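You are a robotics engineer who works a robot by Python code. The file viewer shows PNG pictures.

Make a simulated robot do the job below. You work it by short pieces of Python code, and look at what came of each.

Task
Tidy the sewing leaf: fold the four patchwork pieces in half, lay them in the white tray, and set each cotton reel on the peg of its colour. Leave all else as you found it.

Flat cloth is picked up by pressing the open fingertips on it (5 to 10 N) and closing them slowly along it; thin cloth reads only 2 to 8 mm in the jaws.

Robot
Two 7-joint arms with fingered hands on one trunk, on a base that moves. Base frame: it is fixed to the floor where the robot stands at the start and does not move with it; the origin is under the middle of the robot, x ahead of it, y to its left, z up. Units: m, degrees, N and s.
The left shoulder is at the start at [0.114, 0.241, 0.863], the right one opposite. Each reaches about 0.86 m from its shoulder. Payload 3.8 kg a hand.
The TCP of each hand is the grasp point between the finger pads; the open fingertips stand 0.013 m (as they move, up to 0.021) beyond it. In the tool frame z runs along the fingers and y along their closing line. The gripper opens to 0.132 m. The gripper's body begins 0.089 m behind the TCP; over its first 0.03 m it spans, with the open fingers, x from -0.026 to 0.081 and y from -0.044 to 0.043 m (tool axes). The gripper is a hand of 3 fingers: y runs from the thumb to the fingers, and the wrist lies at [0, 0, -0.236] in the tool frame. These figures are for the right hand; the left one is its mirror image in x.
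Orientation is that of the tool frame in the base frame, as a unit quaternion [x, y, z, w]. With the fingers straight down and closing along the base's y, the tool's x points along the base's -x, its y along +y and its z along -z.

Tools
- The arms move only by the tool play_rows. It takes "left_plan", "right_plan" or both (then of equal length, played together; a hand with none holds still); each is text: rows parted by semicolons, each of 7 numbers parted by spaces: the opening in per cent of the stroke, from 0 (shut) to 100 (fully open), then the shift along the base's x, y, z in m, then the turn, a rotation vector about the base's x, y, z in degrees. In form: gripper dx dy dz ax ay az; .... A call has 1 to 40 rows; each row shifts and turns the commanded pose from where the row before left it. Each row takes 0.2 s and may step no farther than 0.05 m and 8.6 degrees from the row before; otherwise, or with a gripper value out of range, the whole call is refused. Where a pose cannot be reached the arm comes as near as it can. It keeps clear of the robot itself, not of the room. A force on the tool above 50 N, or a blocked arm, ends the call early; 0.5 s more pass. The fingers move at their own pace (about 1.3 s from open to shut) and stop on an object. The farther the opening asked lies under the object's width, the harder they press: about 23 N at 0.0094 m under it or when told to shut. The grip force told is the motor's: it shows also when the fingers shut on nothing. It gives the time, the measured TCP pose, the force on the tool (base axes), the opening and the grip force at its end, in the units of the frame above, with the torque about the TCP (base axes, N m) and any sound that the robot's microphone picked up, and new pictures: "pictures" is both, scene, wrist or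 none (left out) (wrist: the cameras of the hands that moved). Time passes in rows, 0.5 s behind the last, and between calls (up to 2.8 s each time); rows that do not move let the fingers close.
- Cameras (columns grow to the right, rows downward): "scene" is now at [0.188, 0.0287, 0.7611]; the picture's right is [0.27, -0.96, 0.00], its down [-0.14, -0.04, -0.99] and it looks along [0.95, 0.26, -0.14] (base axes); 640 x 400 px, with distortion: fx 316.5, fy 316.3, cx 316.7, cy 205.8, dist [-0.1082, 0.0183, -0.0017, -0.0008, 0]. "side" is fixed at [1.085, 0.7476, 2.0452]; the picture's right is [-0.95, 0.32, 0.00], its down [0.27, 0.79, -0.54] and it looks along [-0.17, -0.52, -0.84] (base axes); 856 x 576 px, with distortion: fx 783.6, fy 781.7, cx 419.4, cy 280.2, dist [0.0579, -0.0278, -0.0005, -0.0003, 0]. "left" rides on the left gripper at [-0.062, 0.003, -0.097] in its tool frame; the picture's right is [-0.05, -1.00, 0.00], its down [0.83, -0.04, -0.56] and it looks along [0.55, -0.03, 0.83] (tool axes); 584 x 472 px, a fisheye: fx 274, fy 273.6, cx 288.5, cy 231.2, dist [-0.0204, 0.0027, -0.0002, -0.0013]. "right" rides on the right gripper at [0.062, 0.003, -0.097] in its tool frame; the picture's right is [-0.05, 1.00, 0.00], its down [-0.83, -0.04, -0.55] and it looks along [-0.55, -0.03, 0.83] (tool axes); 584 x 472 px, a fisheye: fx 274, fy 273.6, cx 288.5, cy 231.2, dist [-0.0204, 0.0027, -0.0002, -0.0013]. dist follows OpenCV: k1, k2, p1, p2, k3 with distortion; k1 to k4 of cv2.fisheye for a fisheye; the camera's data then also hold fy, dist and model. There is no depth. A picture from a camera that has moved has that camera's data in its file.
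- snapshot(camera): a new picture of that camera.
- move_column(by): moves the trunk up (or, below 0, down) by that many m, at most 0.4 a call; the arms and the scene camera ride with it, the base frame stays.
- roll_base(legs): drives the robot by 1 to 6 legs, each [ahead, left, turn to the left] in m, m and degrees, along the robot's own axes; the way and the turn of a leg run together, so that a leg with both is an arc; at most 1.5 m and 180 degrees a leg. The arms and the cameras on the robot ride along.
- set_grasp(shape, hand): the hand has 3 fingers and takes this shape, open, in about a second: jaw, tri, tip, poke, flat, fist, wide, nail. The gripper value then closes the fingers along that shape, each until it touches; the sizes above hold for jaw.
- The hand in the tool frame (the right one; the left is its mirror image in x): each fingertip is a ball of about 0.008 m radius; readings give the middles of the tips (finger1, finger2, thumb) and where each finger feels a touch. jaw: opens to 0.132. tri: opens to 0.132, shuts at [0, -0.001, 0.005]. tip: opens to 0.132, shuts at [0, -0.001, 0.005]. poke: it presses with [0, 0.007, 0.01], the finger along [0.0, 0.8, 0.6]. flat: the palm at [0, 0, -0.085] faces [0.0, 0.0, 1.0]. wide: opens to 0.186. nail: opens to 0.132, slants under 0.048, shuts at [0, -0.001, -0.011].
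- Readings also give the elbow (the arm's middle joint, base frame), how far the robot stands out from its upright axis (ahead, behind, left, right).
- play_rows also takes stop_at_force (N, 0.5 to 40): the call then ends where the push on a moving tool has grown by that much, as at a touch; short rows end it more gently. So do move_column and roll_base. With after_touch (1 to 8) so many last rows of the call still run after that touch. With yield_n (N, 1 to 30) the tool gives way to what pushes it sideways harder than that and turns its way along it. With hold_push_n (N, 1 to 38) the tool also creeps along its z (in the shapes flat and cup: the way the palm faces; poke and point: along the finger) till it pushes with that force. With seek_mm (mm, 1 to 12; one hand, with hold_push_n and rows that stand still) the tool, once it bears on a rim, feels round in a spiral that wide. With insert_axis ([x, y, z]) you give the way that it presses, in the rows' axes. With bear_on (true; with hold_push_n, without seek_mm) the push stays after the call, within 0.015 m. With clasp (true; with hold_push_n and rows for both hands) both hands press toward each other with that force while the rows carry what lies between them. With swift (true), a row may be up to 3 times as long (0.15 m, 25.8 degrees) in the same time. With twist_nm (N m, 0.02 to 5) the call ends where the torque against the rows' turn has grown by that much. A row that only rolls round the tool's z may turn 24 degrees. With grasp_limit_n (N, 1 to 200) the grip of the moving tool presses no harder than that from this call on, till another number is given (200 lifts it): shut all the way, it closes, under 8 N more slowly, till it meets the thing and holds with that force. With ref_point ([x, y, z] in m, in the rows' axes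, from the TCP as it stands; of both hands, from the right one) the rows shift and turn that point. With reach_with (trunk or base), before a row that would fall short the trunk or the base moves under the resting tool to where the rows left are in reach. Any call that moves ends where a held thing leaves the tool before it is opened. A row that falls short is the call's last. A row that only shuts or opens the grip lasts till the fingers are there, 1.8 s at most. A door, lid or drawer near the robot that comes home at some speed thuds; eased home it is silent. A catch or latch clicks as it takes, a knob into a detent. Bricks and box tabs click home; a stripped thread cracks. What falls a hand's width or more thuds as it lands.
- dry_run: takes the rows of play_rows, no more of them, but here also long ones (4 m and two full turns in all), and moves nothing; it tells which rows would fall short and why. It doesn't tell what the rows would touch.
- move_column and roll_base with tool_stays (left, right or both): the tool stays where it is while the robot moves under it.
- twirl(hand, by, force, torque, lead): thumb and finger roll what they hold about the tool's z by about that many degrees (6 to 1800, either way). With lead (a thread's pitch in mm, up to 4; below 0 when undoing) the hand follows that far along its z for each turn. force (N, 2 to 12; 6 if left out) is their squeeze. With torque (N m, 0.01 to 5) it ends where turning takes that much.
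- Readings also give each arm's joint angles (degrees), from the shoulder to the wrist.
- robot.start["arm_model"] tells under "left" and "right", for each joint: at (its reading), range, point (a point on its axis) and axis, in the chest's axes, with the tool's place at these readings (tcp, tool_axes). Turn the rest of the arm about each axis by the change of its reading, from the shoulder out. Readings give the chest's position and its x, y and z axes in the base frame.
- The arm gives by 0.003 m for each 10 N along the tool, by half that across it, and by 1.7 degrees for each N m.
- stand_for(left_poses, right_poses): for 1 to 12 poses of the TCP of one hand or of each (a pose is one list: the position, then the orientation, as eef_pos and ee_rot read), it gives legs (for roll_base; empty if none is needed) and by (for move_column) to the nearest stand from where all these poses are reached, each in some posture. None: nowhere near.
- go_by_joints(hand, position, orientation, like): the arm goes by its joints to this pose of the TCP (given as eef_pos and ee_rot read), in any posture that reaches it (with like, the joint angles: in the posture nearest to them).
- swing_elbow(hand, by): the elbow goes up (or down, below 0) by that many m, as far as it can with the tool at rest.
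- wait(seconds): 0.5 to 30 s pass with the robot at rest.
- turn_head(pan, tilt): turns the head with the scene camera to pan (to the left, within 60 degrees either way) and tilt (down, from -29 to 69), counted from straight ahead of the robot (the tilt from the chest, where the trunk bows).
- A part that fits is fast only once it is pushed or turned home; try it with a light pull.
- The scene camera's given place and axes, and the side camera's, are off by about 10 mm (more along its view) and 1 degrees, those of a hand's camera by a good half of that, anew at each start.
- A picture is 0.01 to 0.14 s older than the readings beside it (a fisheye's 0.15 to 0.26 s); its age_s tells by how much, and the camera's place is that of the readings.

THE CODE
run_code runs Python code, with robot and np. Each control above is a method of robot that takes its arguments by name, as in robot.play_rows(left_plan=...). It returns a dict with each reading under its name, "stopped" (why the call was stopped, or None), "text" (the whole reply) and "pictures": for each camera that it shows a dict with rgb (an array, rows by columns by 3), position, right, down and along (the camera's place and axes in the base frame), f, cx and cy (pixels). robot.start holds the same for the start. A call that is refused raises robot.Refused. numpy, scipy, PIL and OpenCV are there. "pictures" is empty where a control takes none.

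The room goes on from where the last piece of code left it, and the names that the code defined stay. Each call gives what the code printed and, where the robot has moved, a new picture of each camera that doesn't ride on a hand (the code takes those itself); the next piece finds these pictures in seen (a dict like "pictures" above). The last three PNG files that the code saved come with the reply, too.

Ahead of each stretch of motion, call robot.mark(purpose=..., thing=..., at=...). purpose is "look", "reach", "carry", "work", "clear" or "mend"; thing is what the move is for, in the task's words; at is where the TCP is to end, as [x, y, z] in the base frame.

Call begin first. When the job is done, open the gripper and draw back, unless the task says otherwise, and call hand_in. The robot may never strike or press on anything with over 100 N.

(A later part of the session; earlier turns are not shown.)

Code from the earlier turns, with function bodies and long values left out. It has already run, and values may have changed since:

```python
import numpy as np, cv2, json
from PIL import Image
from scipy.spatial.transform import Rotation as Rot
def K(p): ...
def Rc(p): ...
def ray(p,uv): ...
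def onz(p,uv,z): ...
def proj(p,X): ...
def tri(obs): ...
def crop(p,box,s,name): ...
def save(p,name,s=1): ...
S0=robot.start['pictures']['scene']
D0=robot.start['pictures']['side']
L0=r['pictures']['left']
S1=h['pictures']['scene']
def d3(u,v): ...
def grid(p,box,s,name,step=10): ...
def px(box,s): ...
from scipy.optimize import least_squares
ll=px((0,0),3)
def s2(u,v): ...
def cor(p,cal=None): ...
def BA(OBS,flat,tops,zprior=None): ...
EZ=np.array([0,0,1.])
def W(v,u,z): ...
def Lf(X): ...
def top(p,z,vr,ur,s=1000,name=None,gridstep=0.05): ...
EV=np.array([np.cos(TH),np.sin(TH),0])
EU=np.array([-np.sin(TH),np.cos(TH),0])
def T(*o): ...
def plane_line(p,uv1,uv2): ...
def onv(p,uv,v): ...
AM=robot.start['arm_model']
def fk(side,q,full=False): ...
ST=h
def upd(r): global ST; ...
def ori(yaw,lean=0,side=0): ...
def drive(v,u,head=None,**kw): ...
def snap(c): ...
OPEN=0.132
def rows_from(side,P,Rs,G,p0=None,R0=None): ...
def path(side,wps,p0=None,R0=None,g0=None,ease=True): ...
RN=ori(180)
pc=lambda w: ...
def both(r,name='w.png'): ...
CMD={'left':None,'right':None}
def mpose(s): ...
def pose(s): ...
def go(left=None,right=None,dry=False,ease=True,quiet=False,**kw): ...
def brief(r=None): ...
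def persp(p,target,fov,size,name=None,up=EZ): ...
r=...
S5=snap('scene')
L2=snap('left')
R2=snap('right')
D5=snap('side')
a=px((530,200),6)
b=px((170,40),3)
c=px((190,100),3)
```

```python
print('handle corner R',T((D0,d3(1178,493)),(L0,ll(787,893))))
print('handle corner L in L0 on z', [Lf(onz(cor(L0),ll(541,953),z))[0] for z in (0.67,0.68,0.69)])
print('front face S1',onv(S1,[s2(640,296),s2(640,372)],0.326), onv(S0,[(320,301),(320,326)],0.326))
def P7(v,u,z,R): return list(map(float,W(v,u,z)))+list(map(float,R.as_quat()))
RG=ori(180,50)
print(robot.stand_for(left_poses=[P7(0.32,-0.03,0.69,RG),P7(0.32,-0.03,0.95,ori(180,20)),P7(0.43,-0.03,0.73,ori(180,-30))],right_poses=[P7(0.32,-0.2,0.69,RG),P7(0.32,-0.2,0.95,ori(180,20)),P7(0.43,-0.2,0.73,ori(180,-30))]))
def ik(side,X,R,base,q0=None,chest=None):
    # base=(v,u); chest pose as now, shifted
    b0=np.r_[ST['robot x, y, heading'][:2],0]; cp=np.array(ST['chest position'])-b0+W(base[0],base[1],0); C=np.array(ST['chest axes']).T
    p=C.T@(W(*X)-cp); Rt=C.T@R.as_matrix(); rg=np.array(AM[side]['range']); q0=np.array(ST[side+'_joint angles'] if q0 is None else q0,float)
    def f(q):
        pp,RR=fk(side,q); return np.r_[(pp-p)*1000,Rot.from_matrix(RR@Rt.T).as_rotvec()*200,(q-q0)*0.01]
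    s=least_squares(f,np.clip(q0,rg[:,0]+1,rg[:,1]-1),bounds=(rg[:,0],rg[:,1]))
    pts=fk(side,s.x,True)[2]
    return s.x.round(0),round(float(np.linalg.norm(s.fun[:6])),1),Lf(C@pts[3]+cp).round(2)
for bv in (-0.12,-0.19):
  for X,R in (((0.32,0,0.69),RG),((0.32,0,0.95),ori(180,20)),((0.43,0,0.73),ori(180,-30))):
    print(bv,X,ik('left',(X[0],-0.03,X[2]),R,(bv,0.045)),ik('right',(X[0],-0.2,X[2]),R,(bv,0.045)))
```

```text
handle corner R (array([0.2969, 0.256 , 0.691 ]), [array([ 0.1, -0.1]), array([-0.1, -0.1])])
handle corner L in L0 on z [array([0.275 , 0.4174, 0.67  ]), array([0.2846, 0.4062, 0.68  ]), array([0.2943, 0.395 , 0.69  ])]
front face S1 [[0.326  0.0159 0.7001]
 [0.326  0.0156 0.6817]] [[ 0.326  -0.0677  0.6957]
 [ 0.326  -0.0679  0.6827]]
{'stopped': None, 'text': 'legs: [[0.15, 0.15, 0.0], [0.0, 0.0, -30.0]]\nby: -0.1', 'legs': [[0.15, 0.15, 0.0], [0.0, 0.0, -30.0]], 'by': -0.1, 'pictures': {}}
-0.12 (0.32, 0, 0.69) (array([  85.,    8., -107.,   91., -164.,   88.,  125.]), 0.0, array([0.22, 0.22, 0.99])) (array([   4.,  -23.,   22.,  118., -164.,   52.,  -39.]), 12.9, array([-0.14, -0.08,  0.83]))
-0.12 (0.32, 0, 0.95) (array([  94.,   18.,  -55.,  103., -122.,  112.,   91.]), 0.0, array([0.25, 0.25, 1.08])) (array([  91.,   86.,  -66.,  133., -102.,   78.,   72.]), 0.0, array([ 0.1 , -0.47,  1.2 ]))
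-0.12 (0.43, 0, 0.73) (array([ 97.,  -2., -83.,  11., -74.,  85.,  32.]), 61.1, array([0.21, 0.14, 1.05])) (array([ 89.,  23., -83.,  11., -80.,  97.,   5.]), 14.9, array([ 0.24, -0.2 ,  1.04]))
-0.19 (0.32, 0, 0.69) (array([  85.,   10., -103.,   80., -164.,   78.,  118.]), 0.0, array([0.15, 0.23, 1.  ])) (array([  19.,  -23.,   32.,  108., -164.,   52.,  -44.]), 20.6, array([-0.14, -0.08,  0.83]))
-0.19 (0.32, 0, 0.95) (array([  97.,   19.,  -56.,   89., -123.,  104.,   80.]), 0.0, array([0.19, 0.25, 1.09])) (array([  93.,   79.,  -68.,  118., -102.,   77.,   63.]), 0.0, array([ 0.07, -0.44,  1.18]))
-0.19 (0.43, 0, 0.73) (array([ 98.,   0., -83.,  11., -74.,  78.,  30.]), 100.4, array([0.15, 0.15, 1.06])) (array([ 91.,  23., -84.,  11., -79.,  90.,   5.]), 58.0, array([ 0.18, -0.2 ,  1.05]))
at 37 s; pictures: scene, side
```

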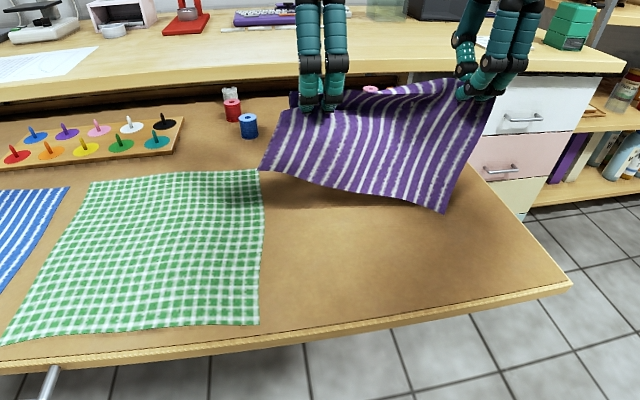

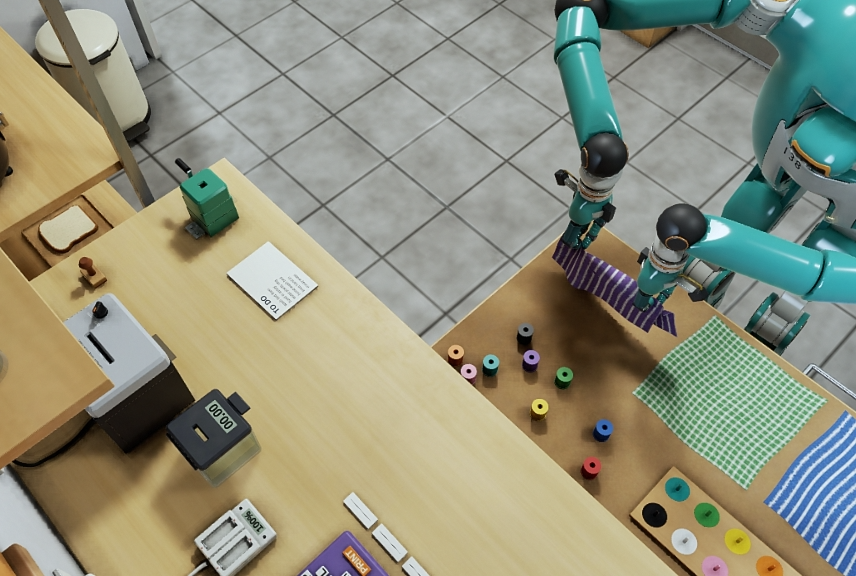

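```python
def chest_at(base,cz):
    f=(cz-0.8803)/(1.1394-0.8803); x=0.0803+f*(0.0152-0.0803); pit=np.radians(39.73+f*(18.19-39.73))
    C=np.c_[EV*np.cos(pit)-EZ*np.sin(pit),EU,EV*np.sin(pit)+EZ*np.cos(pit)]
    return W(base[0]+x,base[1],cz),C
def ik2(side,X,R,base,cz,q0):
    cp,C=chest_at(base,cz); p=C.T@(W(*X)-cp); Rt=C.T@R.as_matrix(); rg=np.array(AM[side]['range']); q0=np.array(q0,float)
    def f(q):
        pp,RR=fk(side,q); m=np.minimum(q-rg[:,0],rg[:,1]-q)
        return np.r_[(pp-p)*1000,Rot.from_matrix(RR@Rt.T).as_rotvec()*200,(q-q0)*0.003,np.maximum(0,25-m)*0.03]
    s=least_squares(f,np.clip(q0,rg[:,0]+1,rg[:,1]-1),bounds=(rg[:,0],rg[:,1]),max_nfev=40)
    q=s.x; return q,float(np.linalg.norm(s.fun[:6])),float(np.minimum(q-rg[:,0],rg[:,1]-q).min())
seq=[((0.36,0.78),0),((0.35,0.74),25),((0.32,0.69),48),((0.32,0.83),35),((0.32,0.95),20),((0.38,0.80),5),((0.43,0.73),-10)]
for cz in (1.14,1.05,0.97):
  for bv in (-0.10,-0.16):
    for bu in (-0.11,0.045):
      out=[]
      for side,u in (('left',-0.03),('right',-0.2)):
        q=ST[side+'_joint angles']; ms=[]
        for (v,z),le in seq:
            q,e,m=ik2(side,(v,u,z),ori(180,le),(bv,bu),cz,q); ms.append(int(m) if e<1 else -int(e)-1)
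            if le==48: qq=q.round(0).astype(int).tolist()
        out.append((ms,qq))
      print(cz,bv,bu,out)
```

```text
1.14 -0.1 -0.11 [([24, 23, 0, 10, 14, 43, 45], [99, 20, -133, 114, -164, 85, 153]), ([40, 25, 0, 9, 13, 39, 40], [101, 20, -136, 115, -164, 84, 156])]
1.14 -0.1 0.045 [([24, 28, 9, 25, 24, 36, -3], [93, 4, -115, 93, -154, 86, 136]), ([38, 20, -14, 3, 7, 24, 24], [1, -23, 20, 121, -164, 54, -38])]
1.14 -0.16 -0.11 [([24, 25, 0, 21, 26, 46, 19], [101, 24, -131, 107, -164, 74, 147]), ([37, 30, 0, 20, 25, 44, 23], [102, 24, -134, 108, -164, 74, 150])]
1.14 -0.16 0.045 [([24, 25, 14, 34, 29, 38, -35], [98, 5, -118, 85, -150, 75, 134]), ([41, 28, -22, 11, 19, 25, 24], [14, -23, 29, 113, -164, 55, -42])]
1.05 -0.1 -0.11 [([24, 15, 6, 1, 14, 34, 41], [116, 28, -127, 132, -157, 93, 151]), ([27, 14, 5, 0, 13, 33, 43], [115, 30, -128, 133, -159, 93, 151])]
1.05 -0.1 0.045 [([21, 27, 20, 24, 24, 34, 29], [113, 9, -111, 109, -143, 94, 140]), ([27, 7, -23, -26, 7, 24, 24], [8, -23, 22, 140, -164, 71, -34])]
1.05 -0.16 -0.11 [([22, 27, 4, 11, 25, 42, 33], [111, 37, -120, 125, -160, 85, 137]), ([27, 26, 2, 10, 24, 40, 31], [109, 40, -119, 126, -162, 85, 134])]
1.05 -0.16 0.045 [([19, 29, 15, 25, 24, 32, -9], [109, 15, -106, 103, -148, 89, 128]), ([30, 19, -23, 4, 15, 24, 24], [30, 60, -28, 132, -164, 70, 60])]
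0.97 -0.1 -0.11 [([22, 8, 0, -5, 18, 30, 28], [150, 18, -136, 144, -142, 82, 172]), ([23, 7, -6, -9, 17, 29, 28], [150, 19, -137, 144, -142, 82, 172])]
0.97 -0.1 0.045 [([16, 24, 23, 23, 19, 28, 25], [138, 11, -110, 120, -127, 91, 148]), ([23, 0, -54, -34, 11, 23, 24], [22, 35, -1, 144, -164, 85, 31])]
0.97 -0.16 -0.11 [([19, 19, 6, 7, 22, 31, 25], [125, 45, -113, 137, -151, 91, 133]), ([24, 18, 5, 6, 22, 31, 25], [127, 46, -116, 138, -151, 90, 134])]
0.97 -0.16 0.045 [([21, 29, 24, 25, 20, 28, 24], [130, 19, -106, 114, -135, 90, 134]), ([24, 12, -6, 0, 19, 28, 24], [34, 57, -16, 144, -164, 85, 57])]
at 37 s; pictures: none, as the robot has not moved
```

```python
def og(side,lean,beta):
    # thumb far, fingers near; leaning forward by lean; fingers slanted toward the middle by beta about the closing line
    s=1 if side=='right' else -1
    return Rot.from_rotvec(-EU*np.radians(lean))*Rot.from_rotvec(EV*np.radians(s*beta))*ori(180)
print(Lf(og('right',45,20).as_matrix().T))
seq=[((0.36,0.78),0,0),((0.35,0.74),25,.6),((0.32,0.69),48,1),((0.32,0.83),35,1),((0.32,0.95),20,1),((0.38,0.80),5,1),((0.43,0.73),-10,1)]
for cz in (1.14,1.07):
  for bv in (-0.12,-0.17):
    for bu in (-0.11,):
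     for be in (15,25):
      out=[]
      for side,u in (('left',-0.03),('right',-0.2)):
        q=ST[side+'_joint angles']; ms=[]
        for (v,z),le,f in seq:
            q,e,m=ik2(side,(v,u,z),og(side,le,be*f),(bv,bu),cz,q); ms.append(int(m) if e<1 else -int(e)-1)
            if le==48: qq=q.round(0).astype(int).tolist()
        out.append((ms,qq))
      print(cz,bv,bu,be,out)
```

```text
[[ 0.2418 -0.9397 -0.2418]
 [-0.7071  0.     -0.7071]
 [ 0.6645  0.342  -0.6645]]
1.14 -0.12 -0.11 15 [([24, 21, -20, 5, 14, 29, 28], [0, -23, 3, 113, -164, 51, -32]), ([40, 22, -18, 5, 14, 32, 29], [1, -23, 4, 114, -164, 52, -33])]
1.14 -0.12 -0.11 25 [([24, 21, 3, 10, 14, 29, 27], [5, 0, -10, 113, -161, 51, -7]), ([40, 21, 4, 10, 14, 26, 25], [5, 3, -11, 113, -160, 50, -5])]
1.14 -0.17 -0.11 15 [([24, 26, -23, 10, 18, 28, 22], [11, -23, 9, 106, -164, 52, -33]), ([37, 28, -20, 9, 13, 25, 24], [11, -23, 11, 106, -164, 53, -33])]
1.14 -0.17 -0.11 25 [([24, 26, 3, 14, 22, 27, 25], [15, 10, -15, 106, -161, 48, 6]), ([37, 29, 4, 17, 22, 27, 26], [16, 15, -17, 106, -160, 47, 11])]
1.07 -0.12 -0.11 15 [([23, 18, -28, 1, 12, 36, 42], [127, 16, -145, 128, -164, 76, 172]), ([29, 18, -29, 1, 12, 29, 26], [5, -23, 3, 128, -164, 64, -29])]
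1.07 -0.12 -0.11 25 [([23, 18, -2, 3, 12, 29, 25], [9, -9, -5, 128, -164, 67, -11]), ([29, 17, 0, 2, 11, 30, 26], [10, 4, -10, 128, -163, 63, 2])]
1.07 -0.17 -0.11 15 [([22, 28, -28, 11, 20, 27, 24], [48, 47, -48, 122, -164, 65, 66]), ([29, 28, -27, 11, 16, 25, 24], [36, 39, -35, 122, -164, 65, 50])]
1.07 -0.17 -0.11 25 [([22, 28, 0, 12, 18, 26, 24], [22, 17, -17, 120, -163, 60, 19]), ([29, 27, 1, 12, 22, 28, 24], [23, 22, -19, 121, -162, 58, 23])]
at 37 s; pictures: none, as the robot has not moved
```

```python
robot.mark(purpose='mend',thing='purple patchwork piece',at=W(0.481,-0.225,0.73).tolist())
RE=ori(180,-8)
wl=[(5,(0.44,-0.035,0.845),RN,0),(6,(0.368,-0.055,0.812),RN,0),(4,(0.385,-0.055,0.785),RN,0),(4,(0.43,-0.055,0.75),RE,0),(5,(0.468,-0.055,0.726),RE,0)]
wr=[(5,(0.42,-0.205,0.872),RN,0),(6,(0.352,-0.225,0.858),RN,0),(4,(0.372,-0.225,0.82),RN,0),(4,(0.43,-0.225,0.768),RE,0),(5,(0.481,-0.225,0.729),RE,0)]
d=go(left=wl,right=wr,dry=True)
if 'every row' in d['text']:
    r=go(left=wl,right=wr,pictures='wrist'); both(r)
```

```text
DRY every row is in reach
t 42.7 stopped None base [0.0011 0.0476] 24.5 chest z 1.1394
  left [ 0.4674 -0.0553  0.7241] z [-0.139 -0.002 -0.99 ] y [-0.99   0.001  0.139] F [ 0.6 -3.6 -0.4] open 0.0113 gf 23.0 q [86.7, 3.8, -67.6, 49.4, -108.2, 85.4, 61.1]
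  right [ 0.4817 -0.2244  0.727 ] z [-0.145  0.001 -0.989] y [-0.989 -0.004  0.145] F [-1.7  3.1  2.3] open 0.0 gf 23.4 q [78.4, 60.7, -79.1, 86.3, -92.3, 73.4, 42.5]
at 43 s; pictures: scene, side, w.png
```

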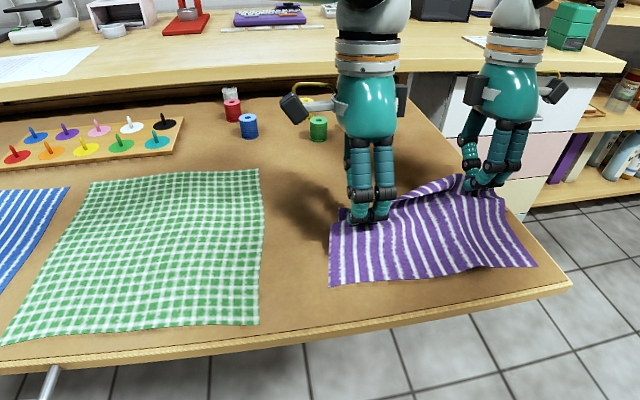

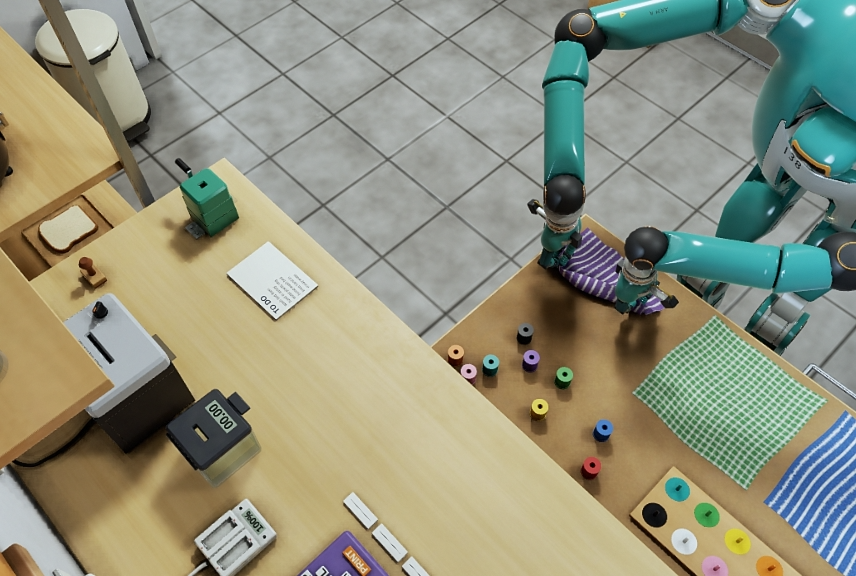

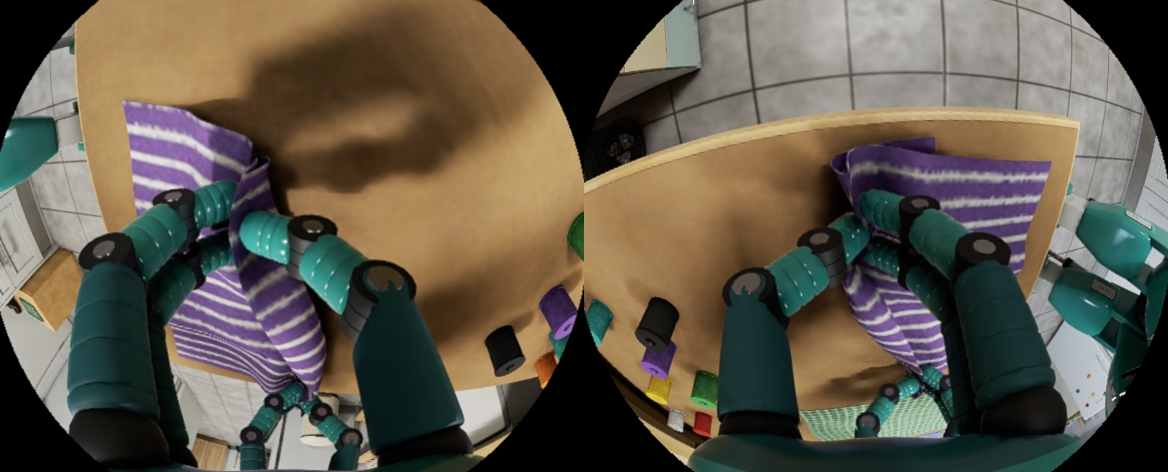

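```python
robot.mark(purpose='clear',thing='purple patchwork piece',at=W(0.48,-0.225,0.80).tolist())
r=go(left=[(3,(0.468,-0.055,0.731),None,42),(7,(0.47,-0.055,0.80),RN,42)],right=[(3,(0.481,-0.225,0.734),None,42),(7,(0.48,-0.225,0.80),RN,42)],pictures='wrist'); both(r)
S5=snap('scene'); D5=snap('side')
def tops(ps,vr,ur,s,name='a.png',z=0.70): Image.fromarray(np.hstack([top(p,z,vr,ur,s) for p in ps])).save(name)
tops([S5,r['pictures']['left']],(0.28,0.58),(-0.29,0.07),1800)
```

```text
t 46.6 stopped None base [0.0011 0.0476] 24.5 chest z 1.1393
  left [ 0.4704 -0.0544  0.7971] z [ 0.004 -0.002 -1.   ] y [-1.     0.003 -0.004] F [ 0.3  0.2 -0.7] open 0.0556 gf 0.1 q [90.6, 11.6, -67.0, 69.4, -110.7, 90.1, 73.6]
  right [ 0.4813 -0.2274  0.7971] z [-0.004  0.002 -1.   ] y [-1.     0.003  0.004] F [ 0.1 -0.4 -0.1] open 0.0542 gf 0.1 q [81.6, 70.3, -75.9, 101.3, -95.6, 73.6, 50.3]
at 47 s; pictures: scene, side, w.png, a.png
```

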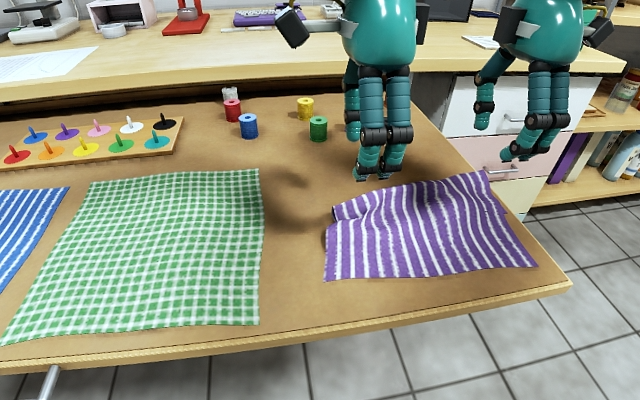

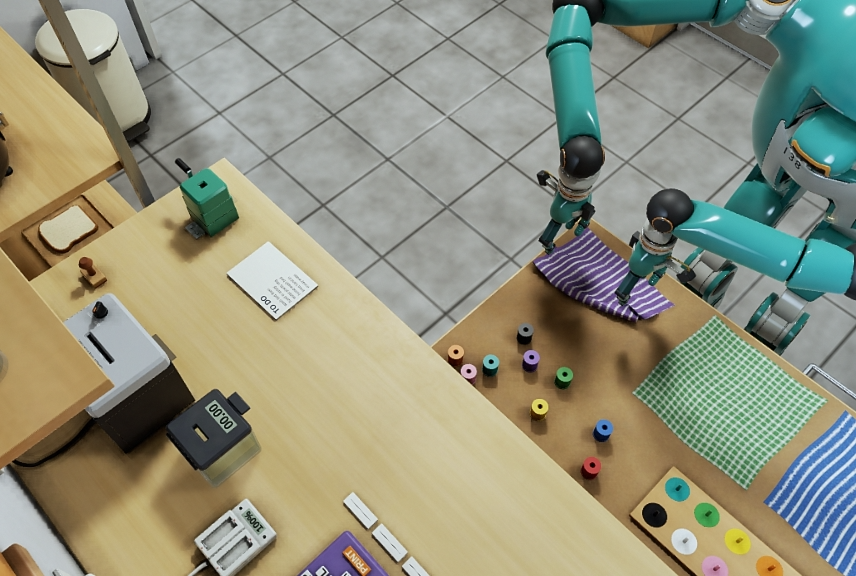

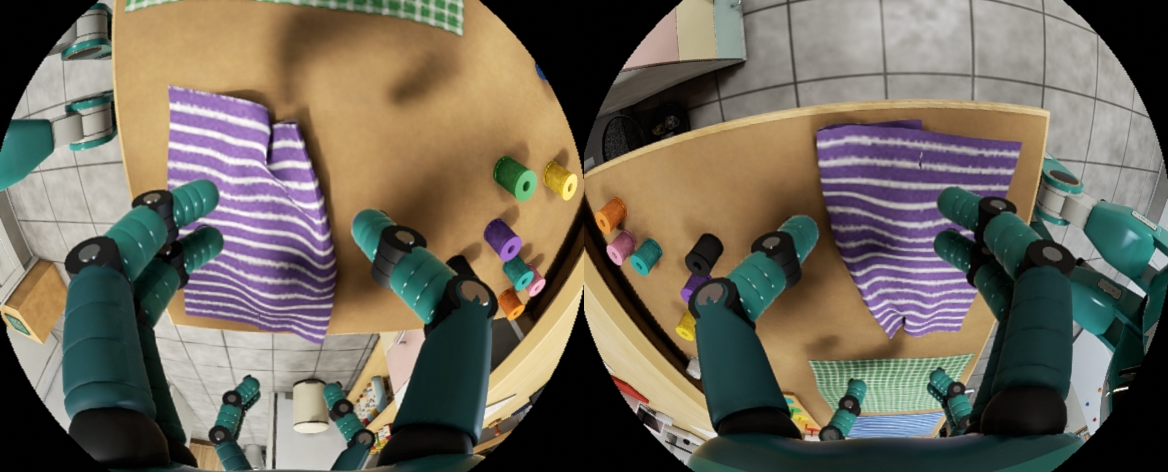

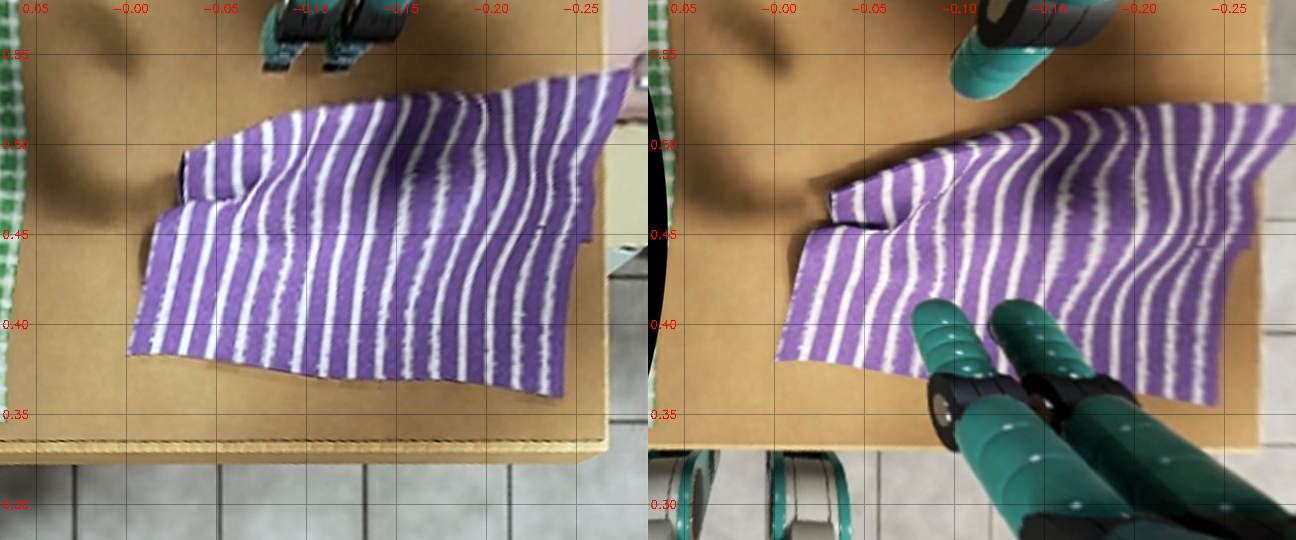

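```python
robot.mark(purpose='reach',thing='purple patchwork piece',at=W(0.47,-0.14,0.80).tolist())
drive(-0.14,-0.115,tool_stays='both'); CMD.update(left=None,right=None); brief()
def tcp_thumb(v,u,z,R,op):
    t=np.array([0,-(op/2+0.0085),0.0042]); return tuple(Lf(W(v,u,z)-R.apply(t)))
def tips(s,r=None):
    r=r or ST; return Lf(np.array(r[s+'_eef_pos'])+Rot.from_quat(r[s+'_ee_rot']).apply(np.array(r[s+'_fingertips'])))
RG=ori(180,45)
OL,OR=0.105,0.08
wl=[(9,tcp_thumb(0.40,-0.04,0.76,RG,OL),RG,pc(OL)),(6,tcp_thumb(0.398,-0.04,0.716,RG,OL),RG,pc(OL))]
wr=[(9,tcp_thumb(0.382,-0.205,0.76,RG,OR),RG,pc(OR)),(6,tcp_thumb(0.38,-0.205,0.716,RG,OR),RG,pc(OR))]
print(wl[-1][1],wr[-1][1])
go(left=wl,right=wr,dry=True)
```

```text
t 51.6 stopped None base [-0.1416 -0.1111] 24.7 chest z 1.139
  left [ 0.4743 -0.0536  0.7977] z [ 0.001 -0.002 -1.   ] y [-1.     0.003 -0.001] F [ 0.4  0.1 -1.1] open 0.0556 gf 0.1 q [91.3, 23.6, -64.3, 48.8, -105.8, 85.2, 42.3]
  right [ 0.4855 -0.225   0.7968] z [-0.008  0.002 -1.   ] y [-1.    -0.002  0.008] F [-0.3 -0.5 -0.1] open 0.0542 gf 0.0 q [94.2, 30.5, -75.5, 49.4, -94.0, 79.9, 38.6]
(np.float64(0.3518966378666371), np.float64(-0.040000000000000036), np.float64(0.6758363348286041)) (np.float64(0.3427354726314689), np.float64(-0.205), np.float64(0.6846751695934359))
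DRY every row is in reach
at 52 s; pictures: scene, side
```

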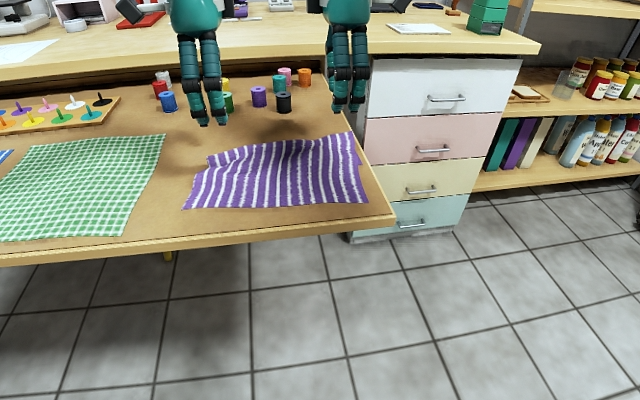

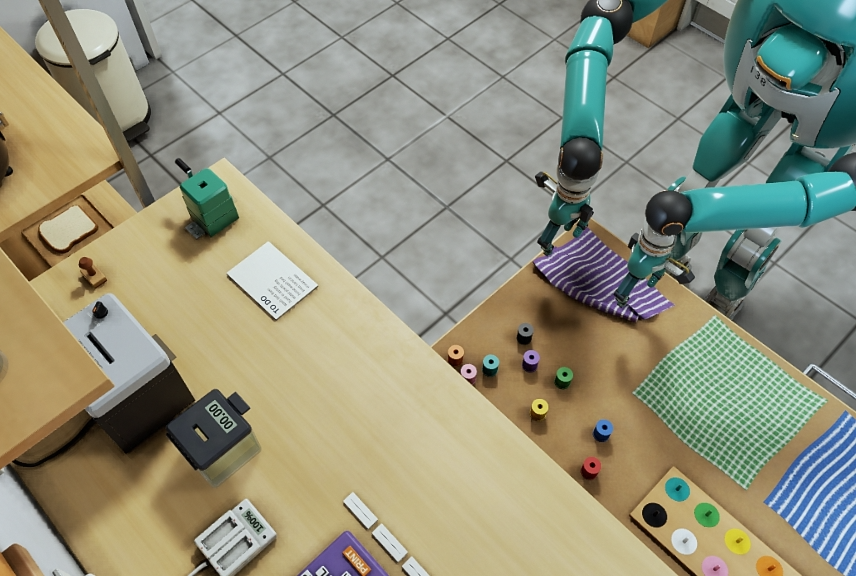

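```python
EDGE=0.330
def sim(side,w,ease=True):
    txt,_=path(side,w,ease=ease); p,R=pose(side); out=[]
    for row in txt.split(';'):
        x=list(map(float,row.split())); p=p+np.array(x[1:4]); R=Rot.from_rotvec(np.radians(x[4:]))*R
        out.append((p,R,x[0]*OPEN/100,np.linalg.norm(x[1:4]),np.linalg.norm(x[4:])))
    return out
def boxd(P,lo,hi):
    d=np.maximum(np.maximum(np.array(lo)-P,P-np.array(hi)),0); return np.linalg.norm(d,axis=-1)
def check(side,w,extra={},ease=True):
    o=sim(side,w,ease); res={}
    boxes={'leaf':((EDGE,-0.267,0.682),(0.9,0.925,0.6995)),'handle':((EDGE-0.04,0.247,0.685),(EDGE,0.40,0.697)),'desk':((0.824,-0.9,0.75),(1.5,1.5,0.783))}; boxes.update(extra)
    for i,(p,R,op,_,_) in enumerate(o):
        hh=op/2+0.0085; f=op/OPEN
        fin=[[x,y,z] for x in(-0.012,0.012) for y,z in((hh,0.005),(hh+0.018*(1-f),-0.008-0.008*f),(0.039+0.028*f,-0.045),(0.03+0.01*f,-0.09))]
        th=[[0,-hh,0.004],[0,-hh-0.012*(1-f),-0.016],[0,-0.043-0.02*f,-0.045],[0,-0.03,-0.09]]
        for nm,pts,rad in (('fing',fin,[.008,.009,.011,.012]*2),('thumb',th,[.008,.009,.011,.014])):
            P=Lf(p+R.apply(pts))
            for b,(lo,hi) in boxes.items():
                d=(boxd(P,lo,hi)-rad).min()
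                if d<res.get((nm,b),(9,0))[0]: res[(nm,b)]=(round(float(d),4),i)
    print(side,'rows',len(o),'max step',round(max(x[3] for x in o),3),round(max(x[4] for x in o),1),{k:v for k,v in res.items() if v[0]<0.02})
wl=[(10,tcp_thumb(0.398,-0.04,0.805,RG,OL),RG,pc(OL)),(7,tcp_thumb(0.398,-0.04,0.714,RG,OL),RG,pc(OL))]
wr=[(10,tcp_thumb(0.38,-0.205,0.79,RG,OR),RG,pc(OR)),(7,tcp_thumb(0.38,-0.205,0.714,RG,OR),RG,pc(OR))]
check('left',wl); check('right',wr)
d=go(left=wl,right=wr,dry=True)
if 'every row' in d['text']:
    robot.mark(purpose='reach',thing='purple patchwork piece',at=W(*wr[-1][1]).tolist())
    r=go(left=wl,right=wr,pictures='wrist'); both(r); print(tips('left'),tips('right'))
```

```text
left rows 17 max step 0.019 6.7 {('fing', 'leaf'): (0.0097, 11), ('thumb', 'leaf'): (0.0066, 16)}
right rows 17 max step 0.022 6.7 {('fing', 'leaf'): (0.01, 11), ('thumb', 'leaf'): (0.0066, 16)}
DRY every row is in reach
t 55.5 stopped None base [-0.1417 -0.1112] 24.7 chest z 1.1386
  left [ 0.3529 -0.0414  0.6738] z [ 0.708  0.001 -0.706] y [-0.706  0.001 -0.708] F [-0.9 -1.  -0.3] open 0.1033 gf 0.1 q [95.1, 27.5, -123.7, 102.9, -163.8, 71.2, 137.4]
  right [ 0.3443 -0.206   0.6819] z [ 0.704  0.002 -0.71 ] y [-0.71   0.003 -0.704] F [ 0.1 -0.4 -0.2] open 0.0792 gf 0.1 q [99.0, 27.9, -128.8, 107.1, -163.9, 71.3, 143.3]
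[[ 0.3146 -0.0297  0.627 ]
 [ 0.3145 -0.0536  0.6274]
 [ 0.3992 -0.0411  0.7138]] [[ 0.3141 -0.2183  0.6446]
 [ 0.3134 -0.1944  0.6446]
 [ 0.3826 -0.206   0.7133]]
at 55 s; pictures: scene, side, w.png
```

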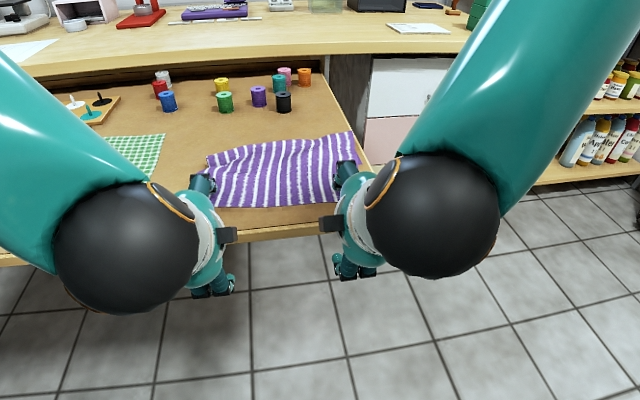

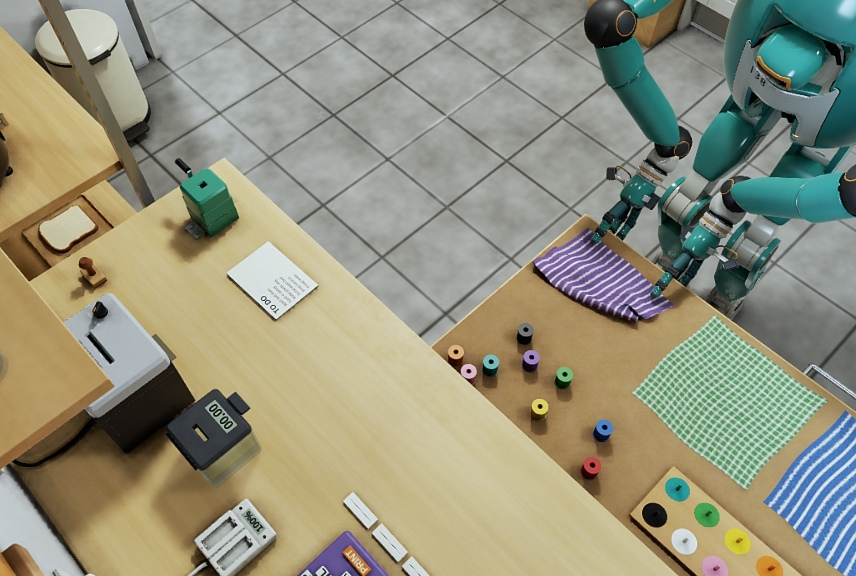

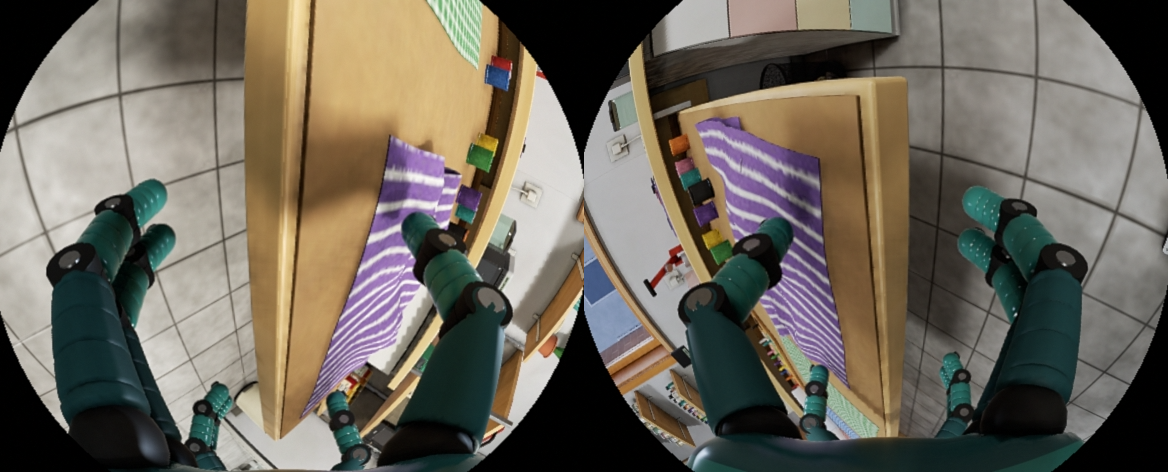

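```python
LA,RA=r['pictures']['left'],r['pictures']['right']
for z in (0.698,0.70):
    print(z,'L cloth edge',Lf(onz(cor(LA),[(389,135),(376,220)],z)).round(4).tolist(),'mat',Lf(onz(cor(LA),[(304,200)],z)).round(4).tolist(),'edge',Lf(onz(cor(LA),[(284,200)],z)).round(4).tolist())
    print(z,'R cloth edge',Lf(onz(cor(RA),[(235,158),(240,235)],z)).round(4).tolist(),'mat',Lf(onz(cor(RA),[(281,200)],z)).round(4).tolist(),'edge',Lf(onz(cor(RA),[(299,200)],z)).round(4).tolist())
print(T((LA,(389,135)),(L2 if 0 else S5,(324,281))),T((RA,(235,158)),(S5,(539,266))))
r=go(left=[(5,tcp_thumb(0.398,-0.04,0.705,RG,OL),RG,None)],right=[(5,tcp_thumb(0.379,-0.205,0.705,RG,OR),RG,None)],stop_at_force=2,ease=False,pictures='wrist'); both(r); print(tips('left'),tips('right'))
```

```text
0.698 L cloth edge [[0.3768, 0.0002, 0.698], [0.3808, -0.0385, 0.698]] mat [[0.3306, -0.0127, 0.698]] edge [[0.3232, -0.0102, 0.698]]
0.698 R cloth edge [[0.3518, -0.2402, 0.698], [0.3579, -0.2023, 0.698]] mat [[0.3278, -0.2298, 0.698]] edge [[0.3196, -0.2324, 0.698]]
0.7 L cloth edge [[0.3722, 0.0011, 0.7], [0.376, -0.0357, 0.7]] mat [[0.3282, -0.0111, 0.7]] edge [[0.3212, -0.0088, 0.7]]
0.7 R cloth edge [[0.3487, -0.2414, 0.7], [0.3545, -0.2049, 0.7]] mat [[0.3256, -0.2313, 0.7]] edge [[0.3176, -0.2338, 0.7]]
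(array([ 0.3883, -0.0022,  0.693 ]), [array([ 0., -0.]), array([0., 0.])]) (array([ 0.3564, -0.2406,  0.699 ]), [array([-8.8, -2. ]), array([-0.9,  3. ])])
t 57.0 stopped None base [-0.1417 -0.1112] 24.7 chest z 1.1405
  left [ 0.3525 -0.0398  0.6657] z [ 0.709  0.003 -0.705] y [-0.705  0.003 -0.709] F [-0.  -0.3  1.3] open 0.1034 gf 0.1 q [95.0, 25.8, -125.6, 101.0, -163.8, 70.1, 139.3]
  right [ 0.3409 -0.2068  0.6728] z [ 0.706  0.002 -0.708] y [-0.708  0.001 -0.706] F [0.4 0.5 2.1] open 0.0794 gf 0.1 q [98.8, 25.9, -130.8, 105.6, -164.2, 70.7, 145.7]
[[ 0.3143 -0.028   0.6189]
 [ 0.3141 -0.0519  0.6192]
 [ 0.398  -0.0401  0.7064]] [[ 0.3109 -0.2191  0.6354]
 [ 0.3102 -0.1952  0.6354]
 [ 0.3791 -0.2061  0.705 ]]
at 57 s; pictures: scene, side, w.png
```

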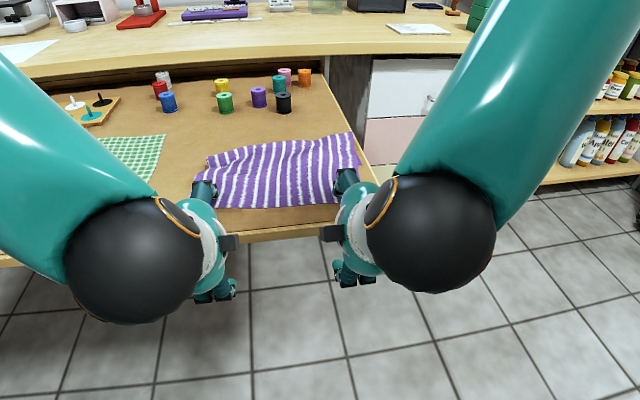

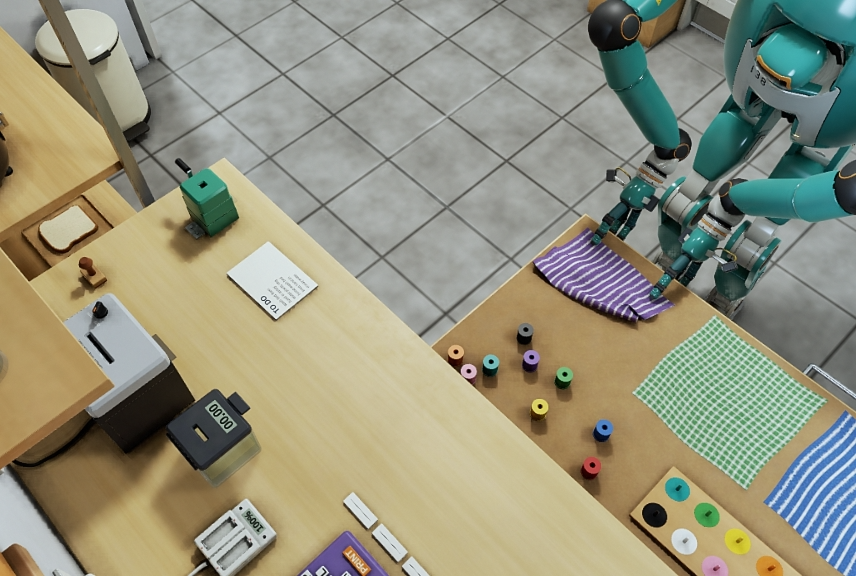

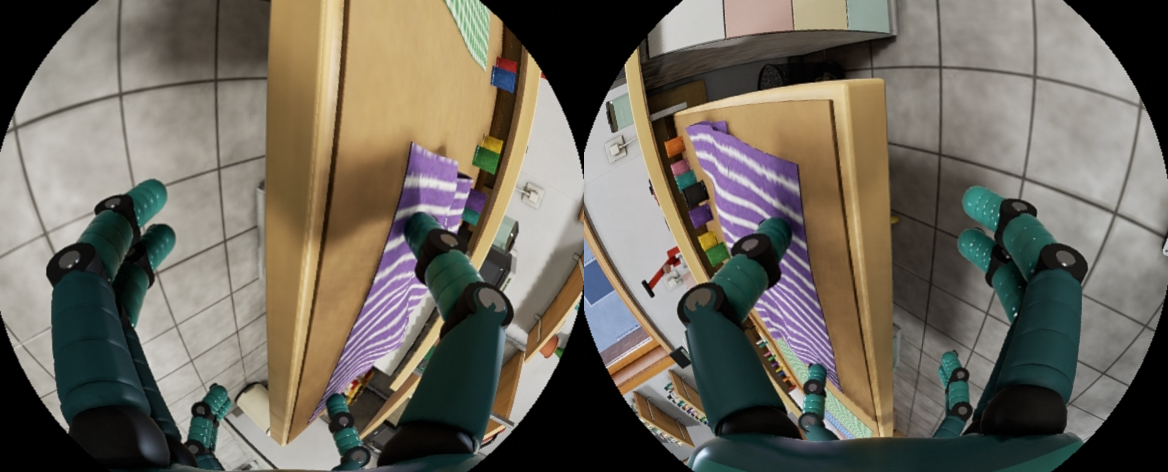

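```python
EDGE=0.325
robot.mark(purpose='work',thing='purple patchwork piece',at=W(*tcp_thumb(0.326,-0.205,0.705,RG,OR)).tolist())
r=go(left=[(13,tcp_thumb(0.326,-0.04,0.7047,RG,OL),RG,None)],right=[(13,tcp_thumb(0.326,-0.205,0.705,RG,OR),RG,None)],pictures='wrist'); both(r); print(tips('left'),tips('right'))
```

```text
t 59.9 stopped None base [-0.1417 -0.1112] 24.7 chest z 1.1405
  left [ 0.2799 -0.0401  0.6644] z [ 0.707  0.004 -0.707] y [-0.707  0.002 -0.707] F [ 0.6 -0.6  0.5] open 0.1054 gf 0.1 q [96.1, 20.0, -131.6, 110.4, -163.8, 80.9, 149.9]
  right [ 0.2899 -0.2069  0.6726] z [ 0.706  0.003 -0.708] y [-0.708  0.002 -0.706] F [ 1.   1.1 -0.3] open 0.0802 gf 0.2 q [99.5, 21.1, -135.1, 112.5, -164.0, 78.7, 153.7]
[[ 0.2415 -0.0283  0.6177]
 [ 0.2413 -0.0522  0.618 ]
 [ 0.3259 -0.0399  0.705 ]] [[ 0.2598 -0.2192  0.6352]
 [ 0.2592 -0.1953  0.6352]
 [ 0.3272 -0.2073  0.7043]]
at 60 s; pictures: scene, side, w.png
```

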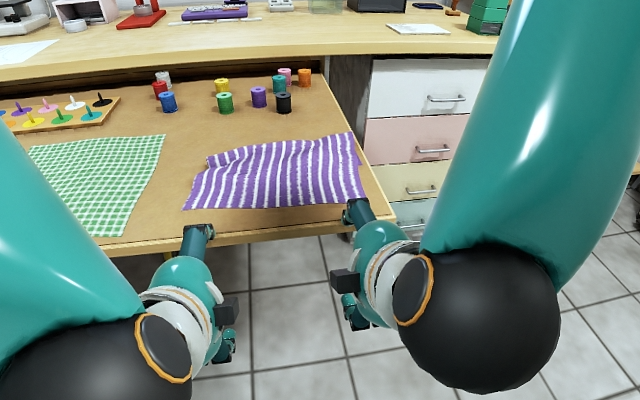

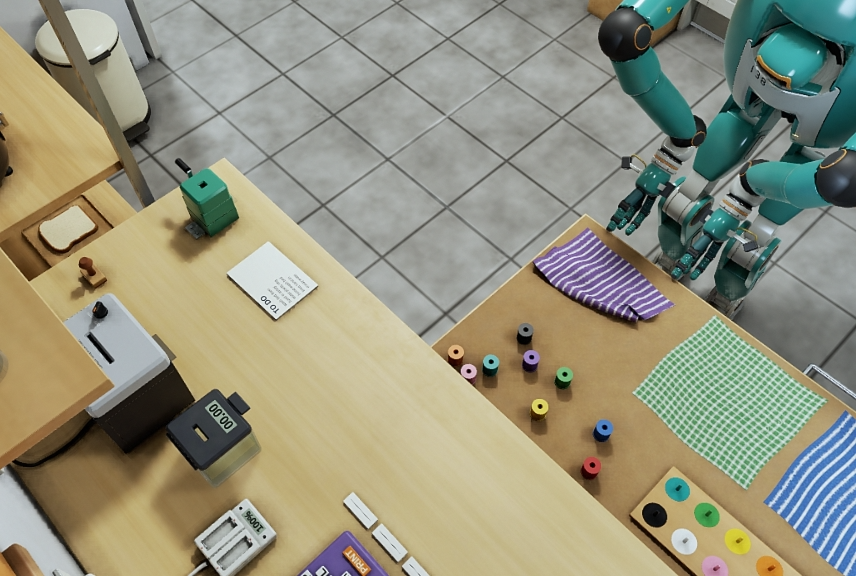

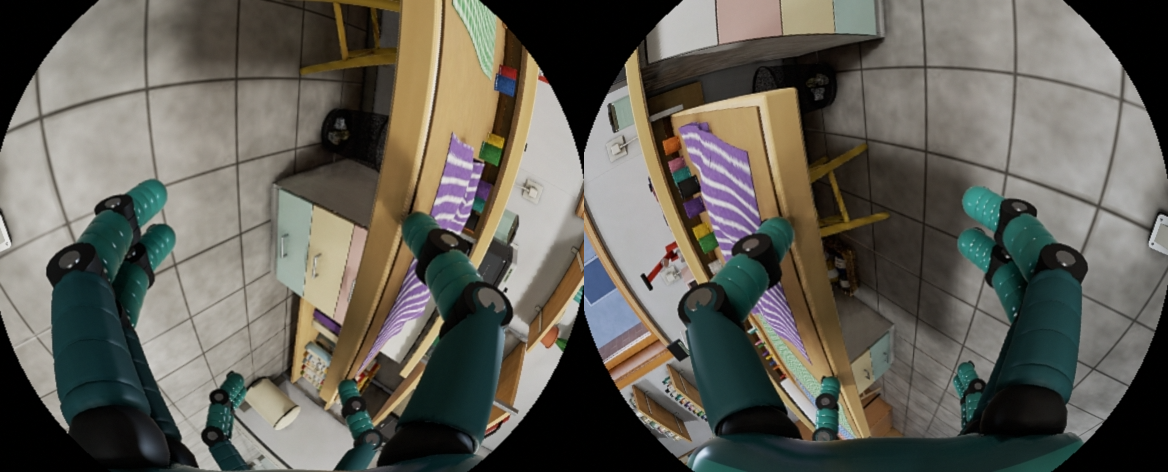

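```python
robot.mark(purpose='mend',thing='purple patchwork piece',at=W(*tcp_thumb(0.38,-0.205,0.703,RG,OR)).tolist())
wl=[(3,tcp_thumb(0.338,-0.04,0.719,RG,OL),RG,None),(5,tcp_thumb(0.394,-0.04,0.72,RG,OL),RG,None),(3,tcp_thumb(0.40,-0.04,0.709,RG,OL),RG,None)]
wr=[(3,tcp_thumb(0.335,-0.205,0.719,RG,OR),RG,None),(5,tcp_thumb(0.376,-0.205,0.72,RG,OR),RG,None),(3,tcp_thumb(0.38,-0.205,0.709,RG,OR),RG,None)]
check('left',wl); check('right',wr)
go(left=wl,right=wr,quiet=True)
r=go(left=[(5,tcp_thumb(0.40,-0.04,0.7025,RG,OL),RG,None),(3,None,None,None)],right=[(5,tcp_thumb(0.38,-0.205,0.7025,RG,OR),RG,None),(3,None,None,None)],stop_at_force=9,ease=False,pictures='wrist'); both(r); print(tips('left'),tips('right'))
```

```text
left rows 11 max step 0.014 0.0 {('thumb', 'leaf'): (0.001, 0)}
right rows 11 max step 0.011 0.0 {('thumb', 'leaf'): (0.0012, 0)}
t 64.6 stopped None base [-0.1417 -0.1112] 24.7 chest z 1.14
  left [ 0.353  -0.0386  0.6644] z [ 0.713  0.003 -0.701] y [-0.701 -0.001 -0.713] F [-0.9  0.1  3.2] open 0.1061 gf 0.0 q [98.3, 22.7, -130.4, 100.3, -162.3, 68.7, 144.5]
  right [ 0.342  -0.2071  0.6733] z [ 0.712  0.003 -0.702] y [-0.702  0.006 -0.712] F [-1.4 -0.6  4.1] open 0.0803 gf 0.0 q [99.3, 25.2, -131.8, 105.2, -164.1, 70.6, 146.9]
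[[ 0.315  -0.027   0.6173]
 [ 0.3149 -0.0509  0.6177]
 [ 0.3998 -0.0382  0.7062]] [[ 0.3122 -0.2192  0.6356]
 [ 0.3116 -0.1953  0.6357]
 [ 0.3792 -0.2069  0.7066]]
at 65 s; pictures: scene, side, w.png
```

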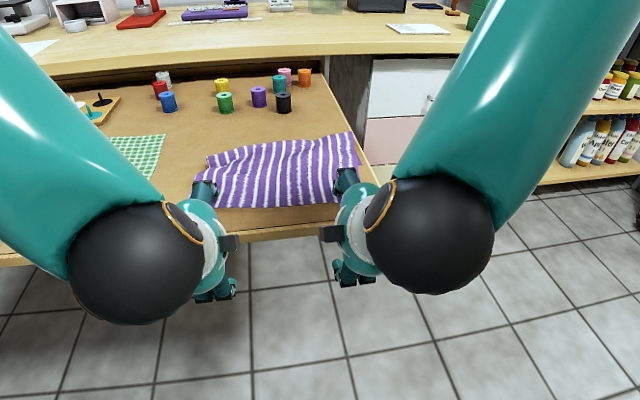

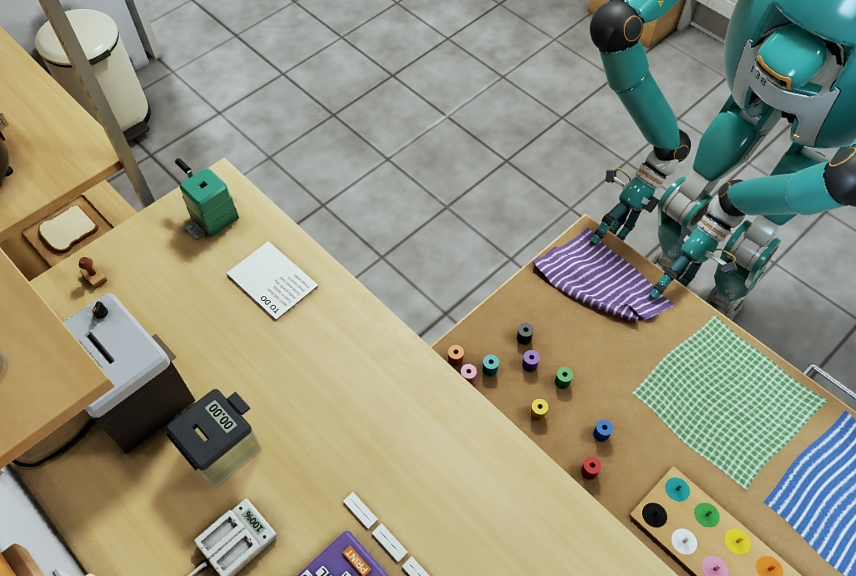

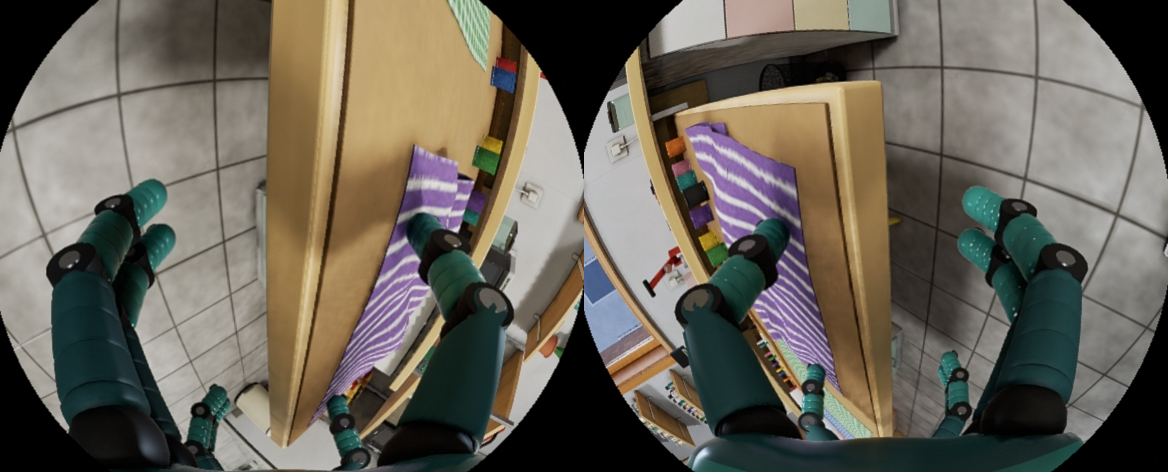

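```python
robot.mark(purpose='work',thing='purple patchwork piece',at=W(*tcp_thumb(0.326,-0.205,0.70,RG,OR)).tolist())
def keep(s,X,R): CMD[s]=(W(*X),R)
keep('left',tcp_thumb(0.40,-0.04,0.7025,RG,OL),RG); keep('right',tcp_thumb(0.38,-0.205,0.7025,RG,OR),RG)
XL=tcp_thumb(0.375,-0.04,0.6985,RG,OL); XR=tcp_thumb(0.36,-0.205,0.699,RG,OR)
r=go(left=[(2,tcp_thumb(0.399,-0.04,0.6985,RG,OL),RG,None),(6,XL,RG,None)],right=[(2,tcp_thumb(0.379,-0.205,0.699,RG,OR),RG,None),(6,XR,RG,None)],pictures='wrist'); both(r); print(tips('left'),tips('right'))
keep('left',XL,RG); keep('right',XR,RG)
```

```text
t 66.7 stopped None base [-0.1416 -0.1112] 24.7 chest z 1.1405
  left [ 0.3351 -0.0401  0.6632] z [ 0.721  0.002 -0.693] y [-0.693  0.001 -0.721] F [ 6.2 -0.6  8.1] open 0.1056 gf 0.1 q [97.4, 21.7, -131.0, 102.8, -163.3, 72.6, 146.6]
  right [ 0.3265 -0.2087  0.6712] z [ 0.716  0.003 -0.698] y [-0.698  0.005 -0.716] F [ 6.1 -0.7  8.4] open 0.08 gf 0.1 q [99.7, 23.1, -134.1, 107.2, -164.3, 73.2, 150.5]
  > right_touch: [-, -, [-0.0009, -0.0454, 0.0089]]
[[ 0.2977 -0.0284  0.6158]
 [ 0.2975 -0.0523  0.6161]
 [ 0.3825 -0.0405  0.7067]] [[ 0.2969 -0.2208  0.6334]
 [ 0.2963 -0.1969  0.6334]
 [ 0.365  -0.2091  0.7048]]
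at 67 s; pictures: scene, side, w.png
```

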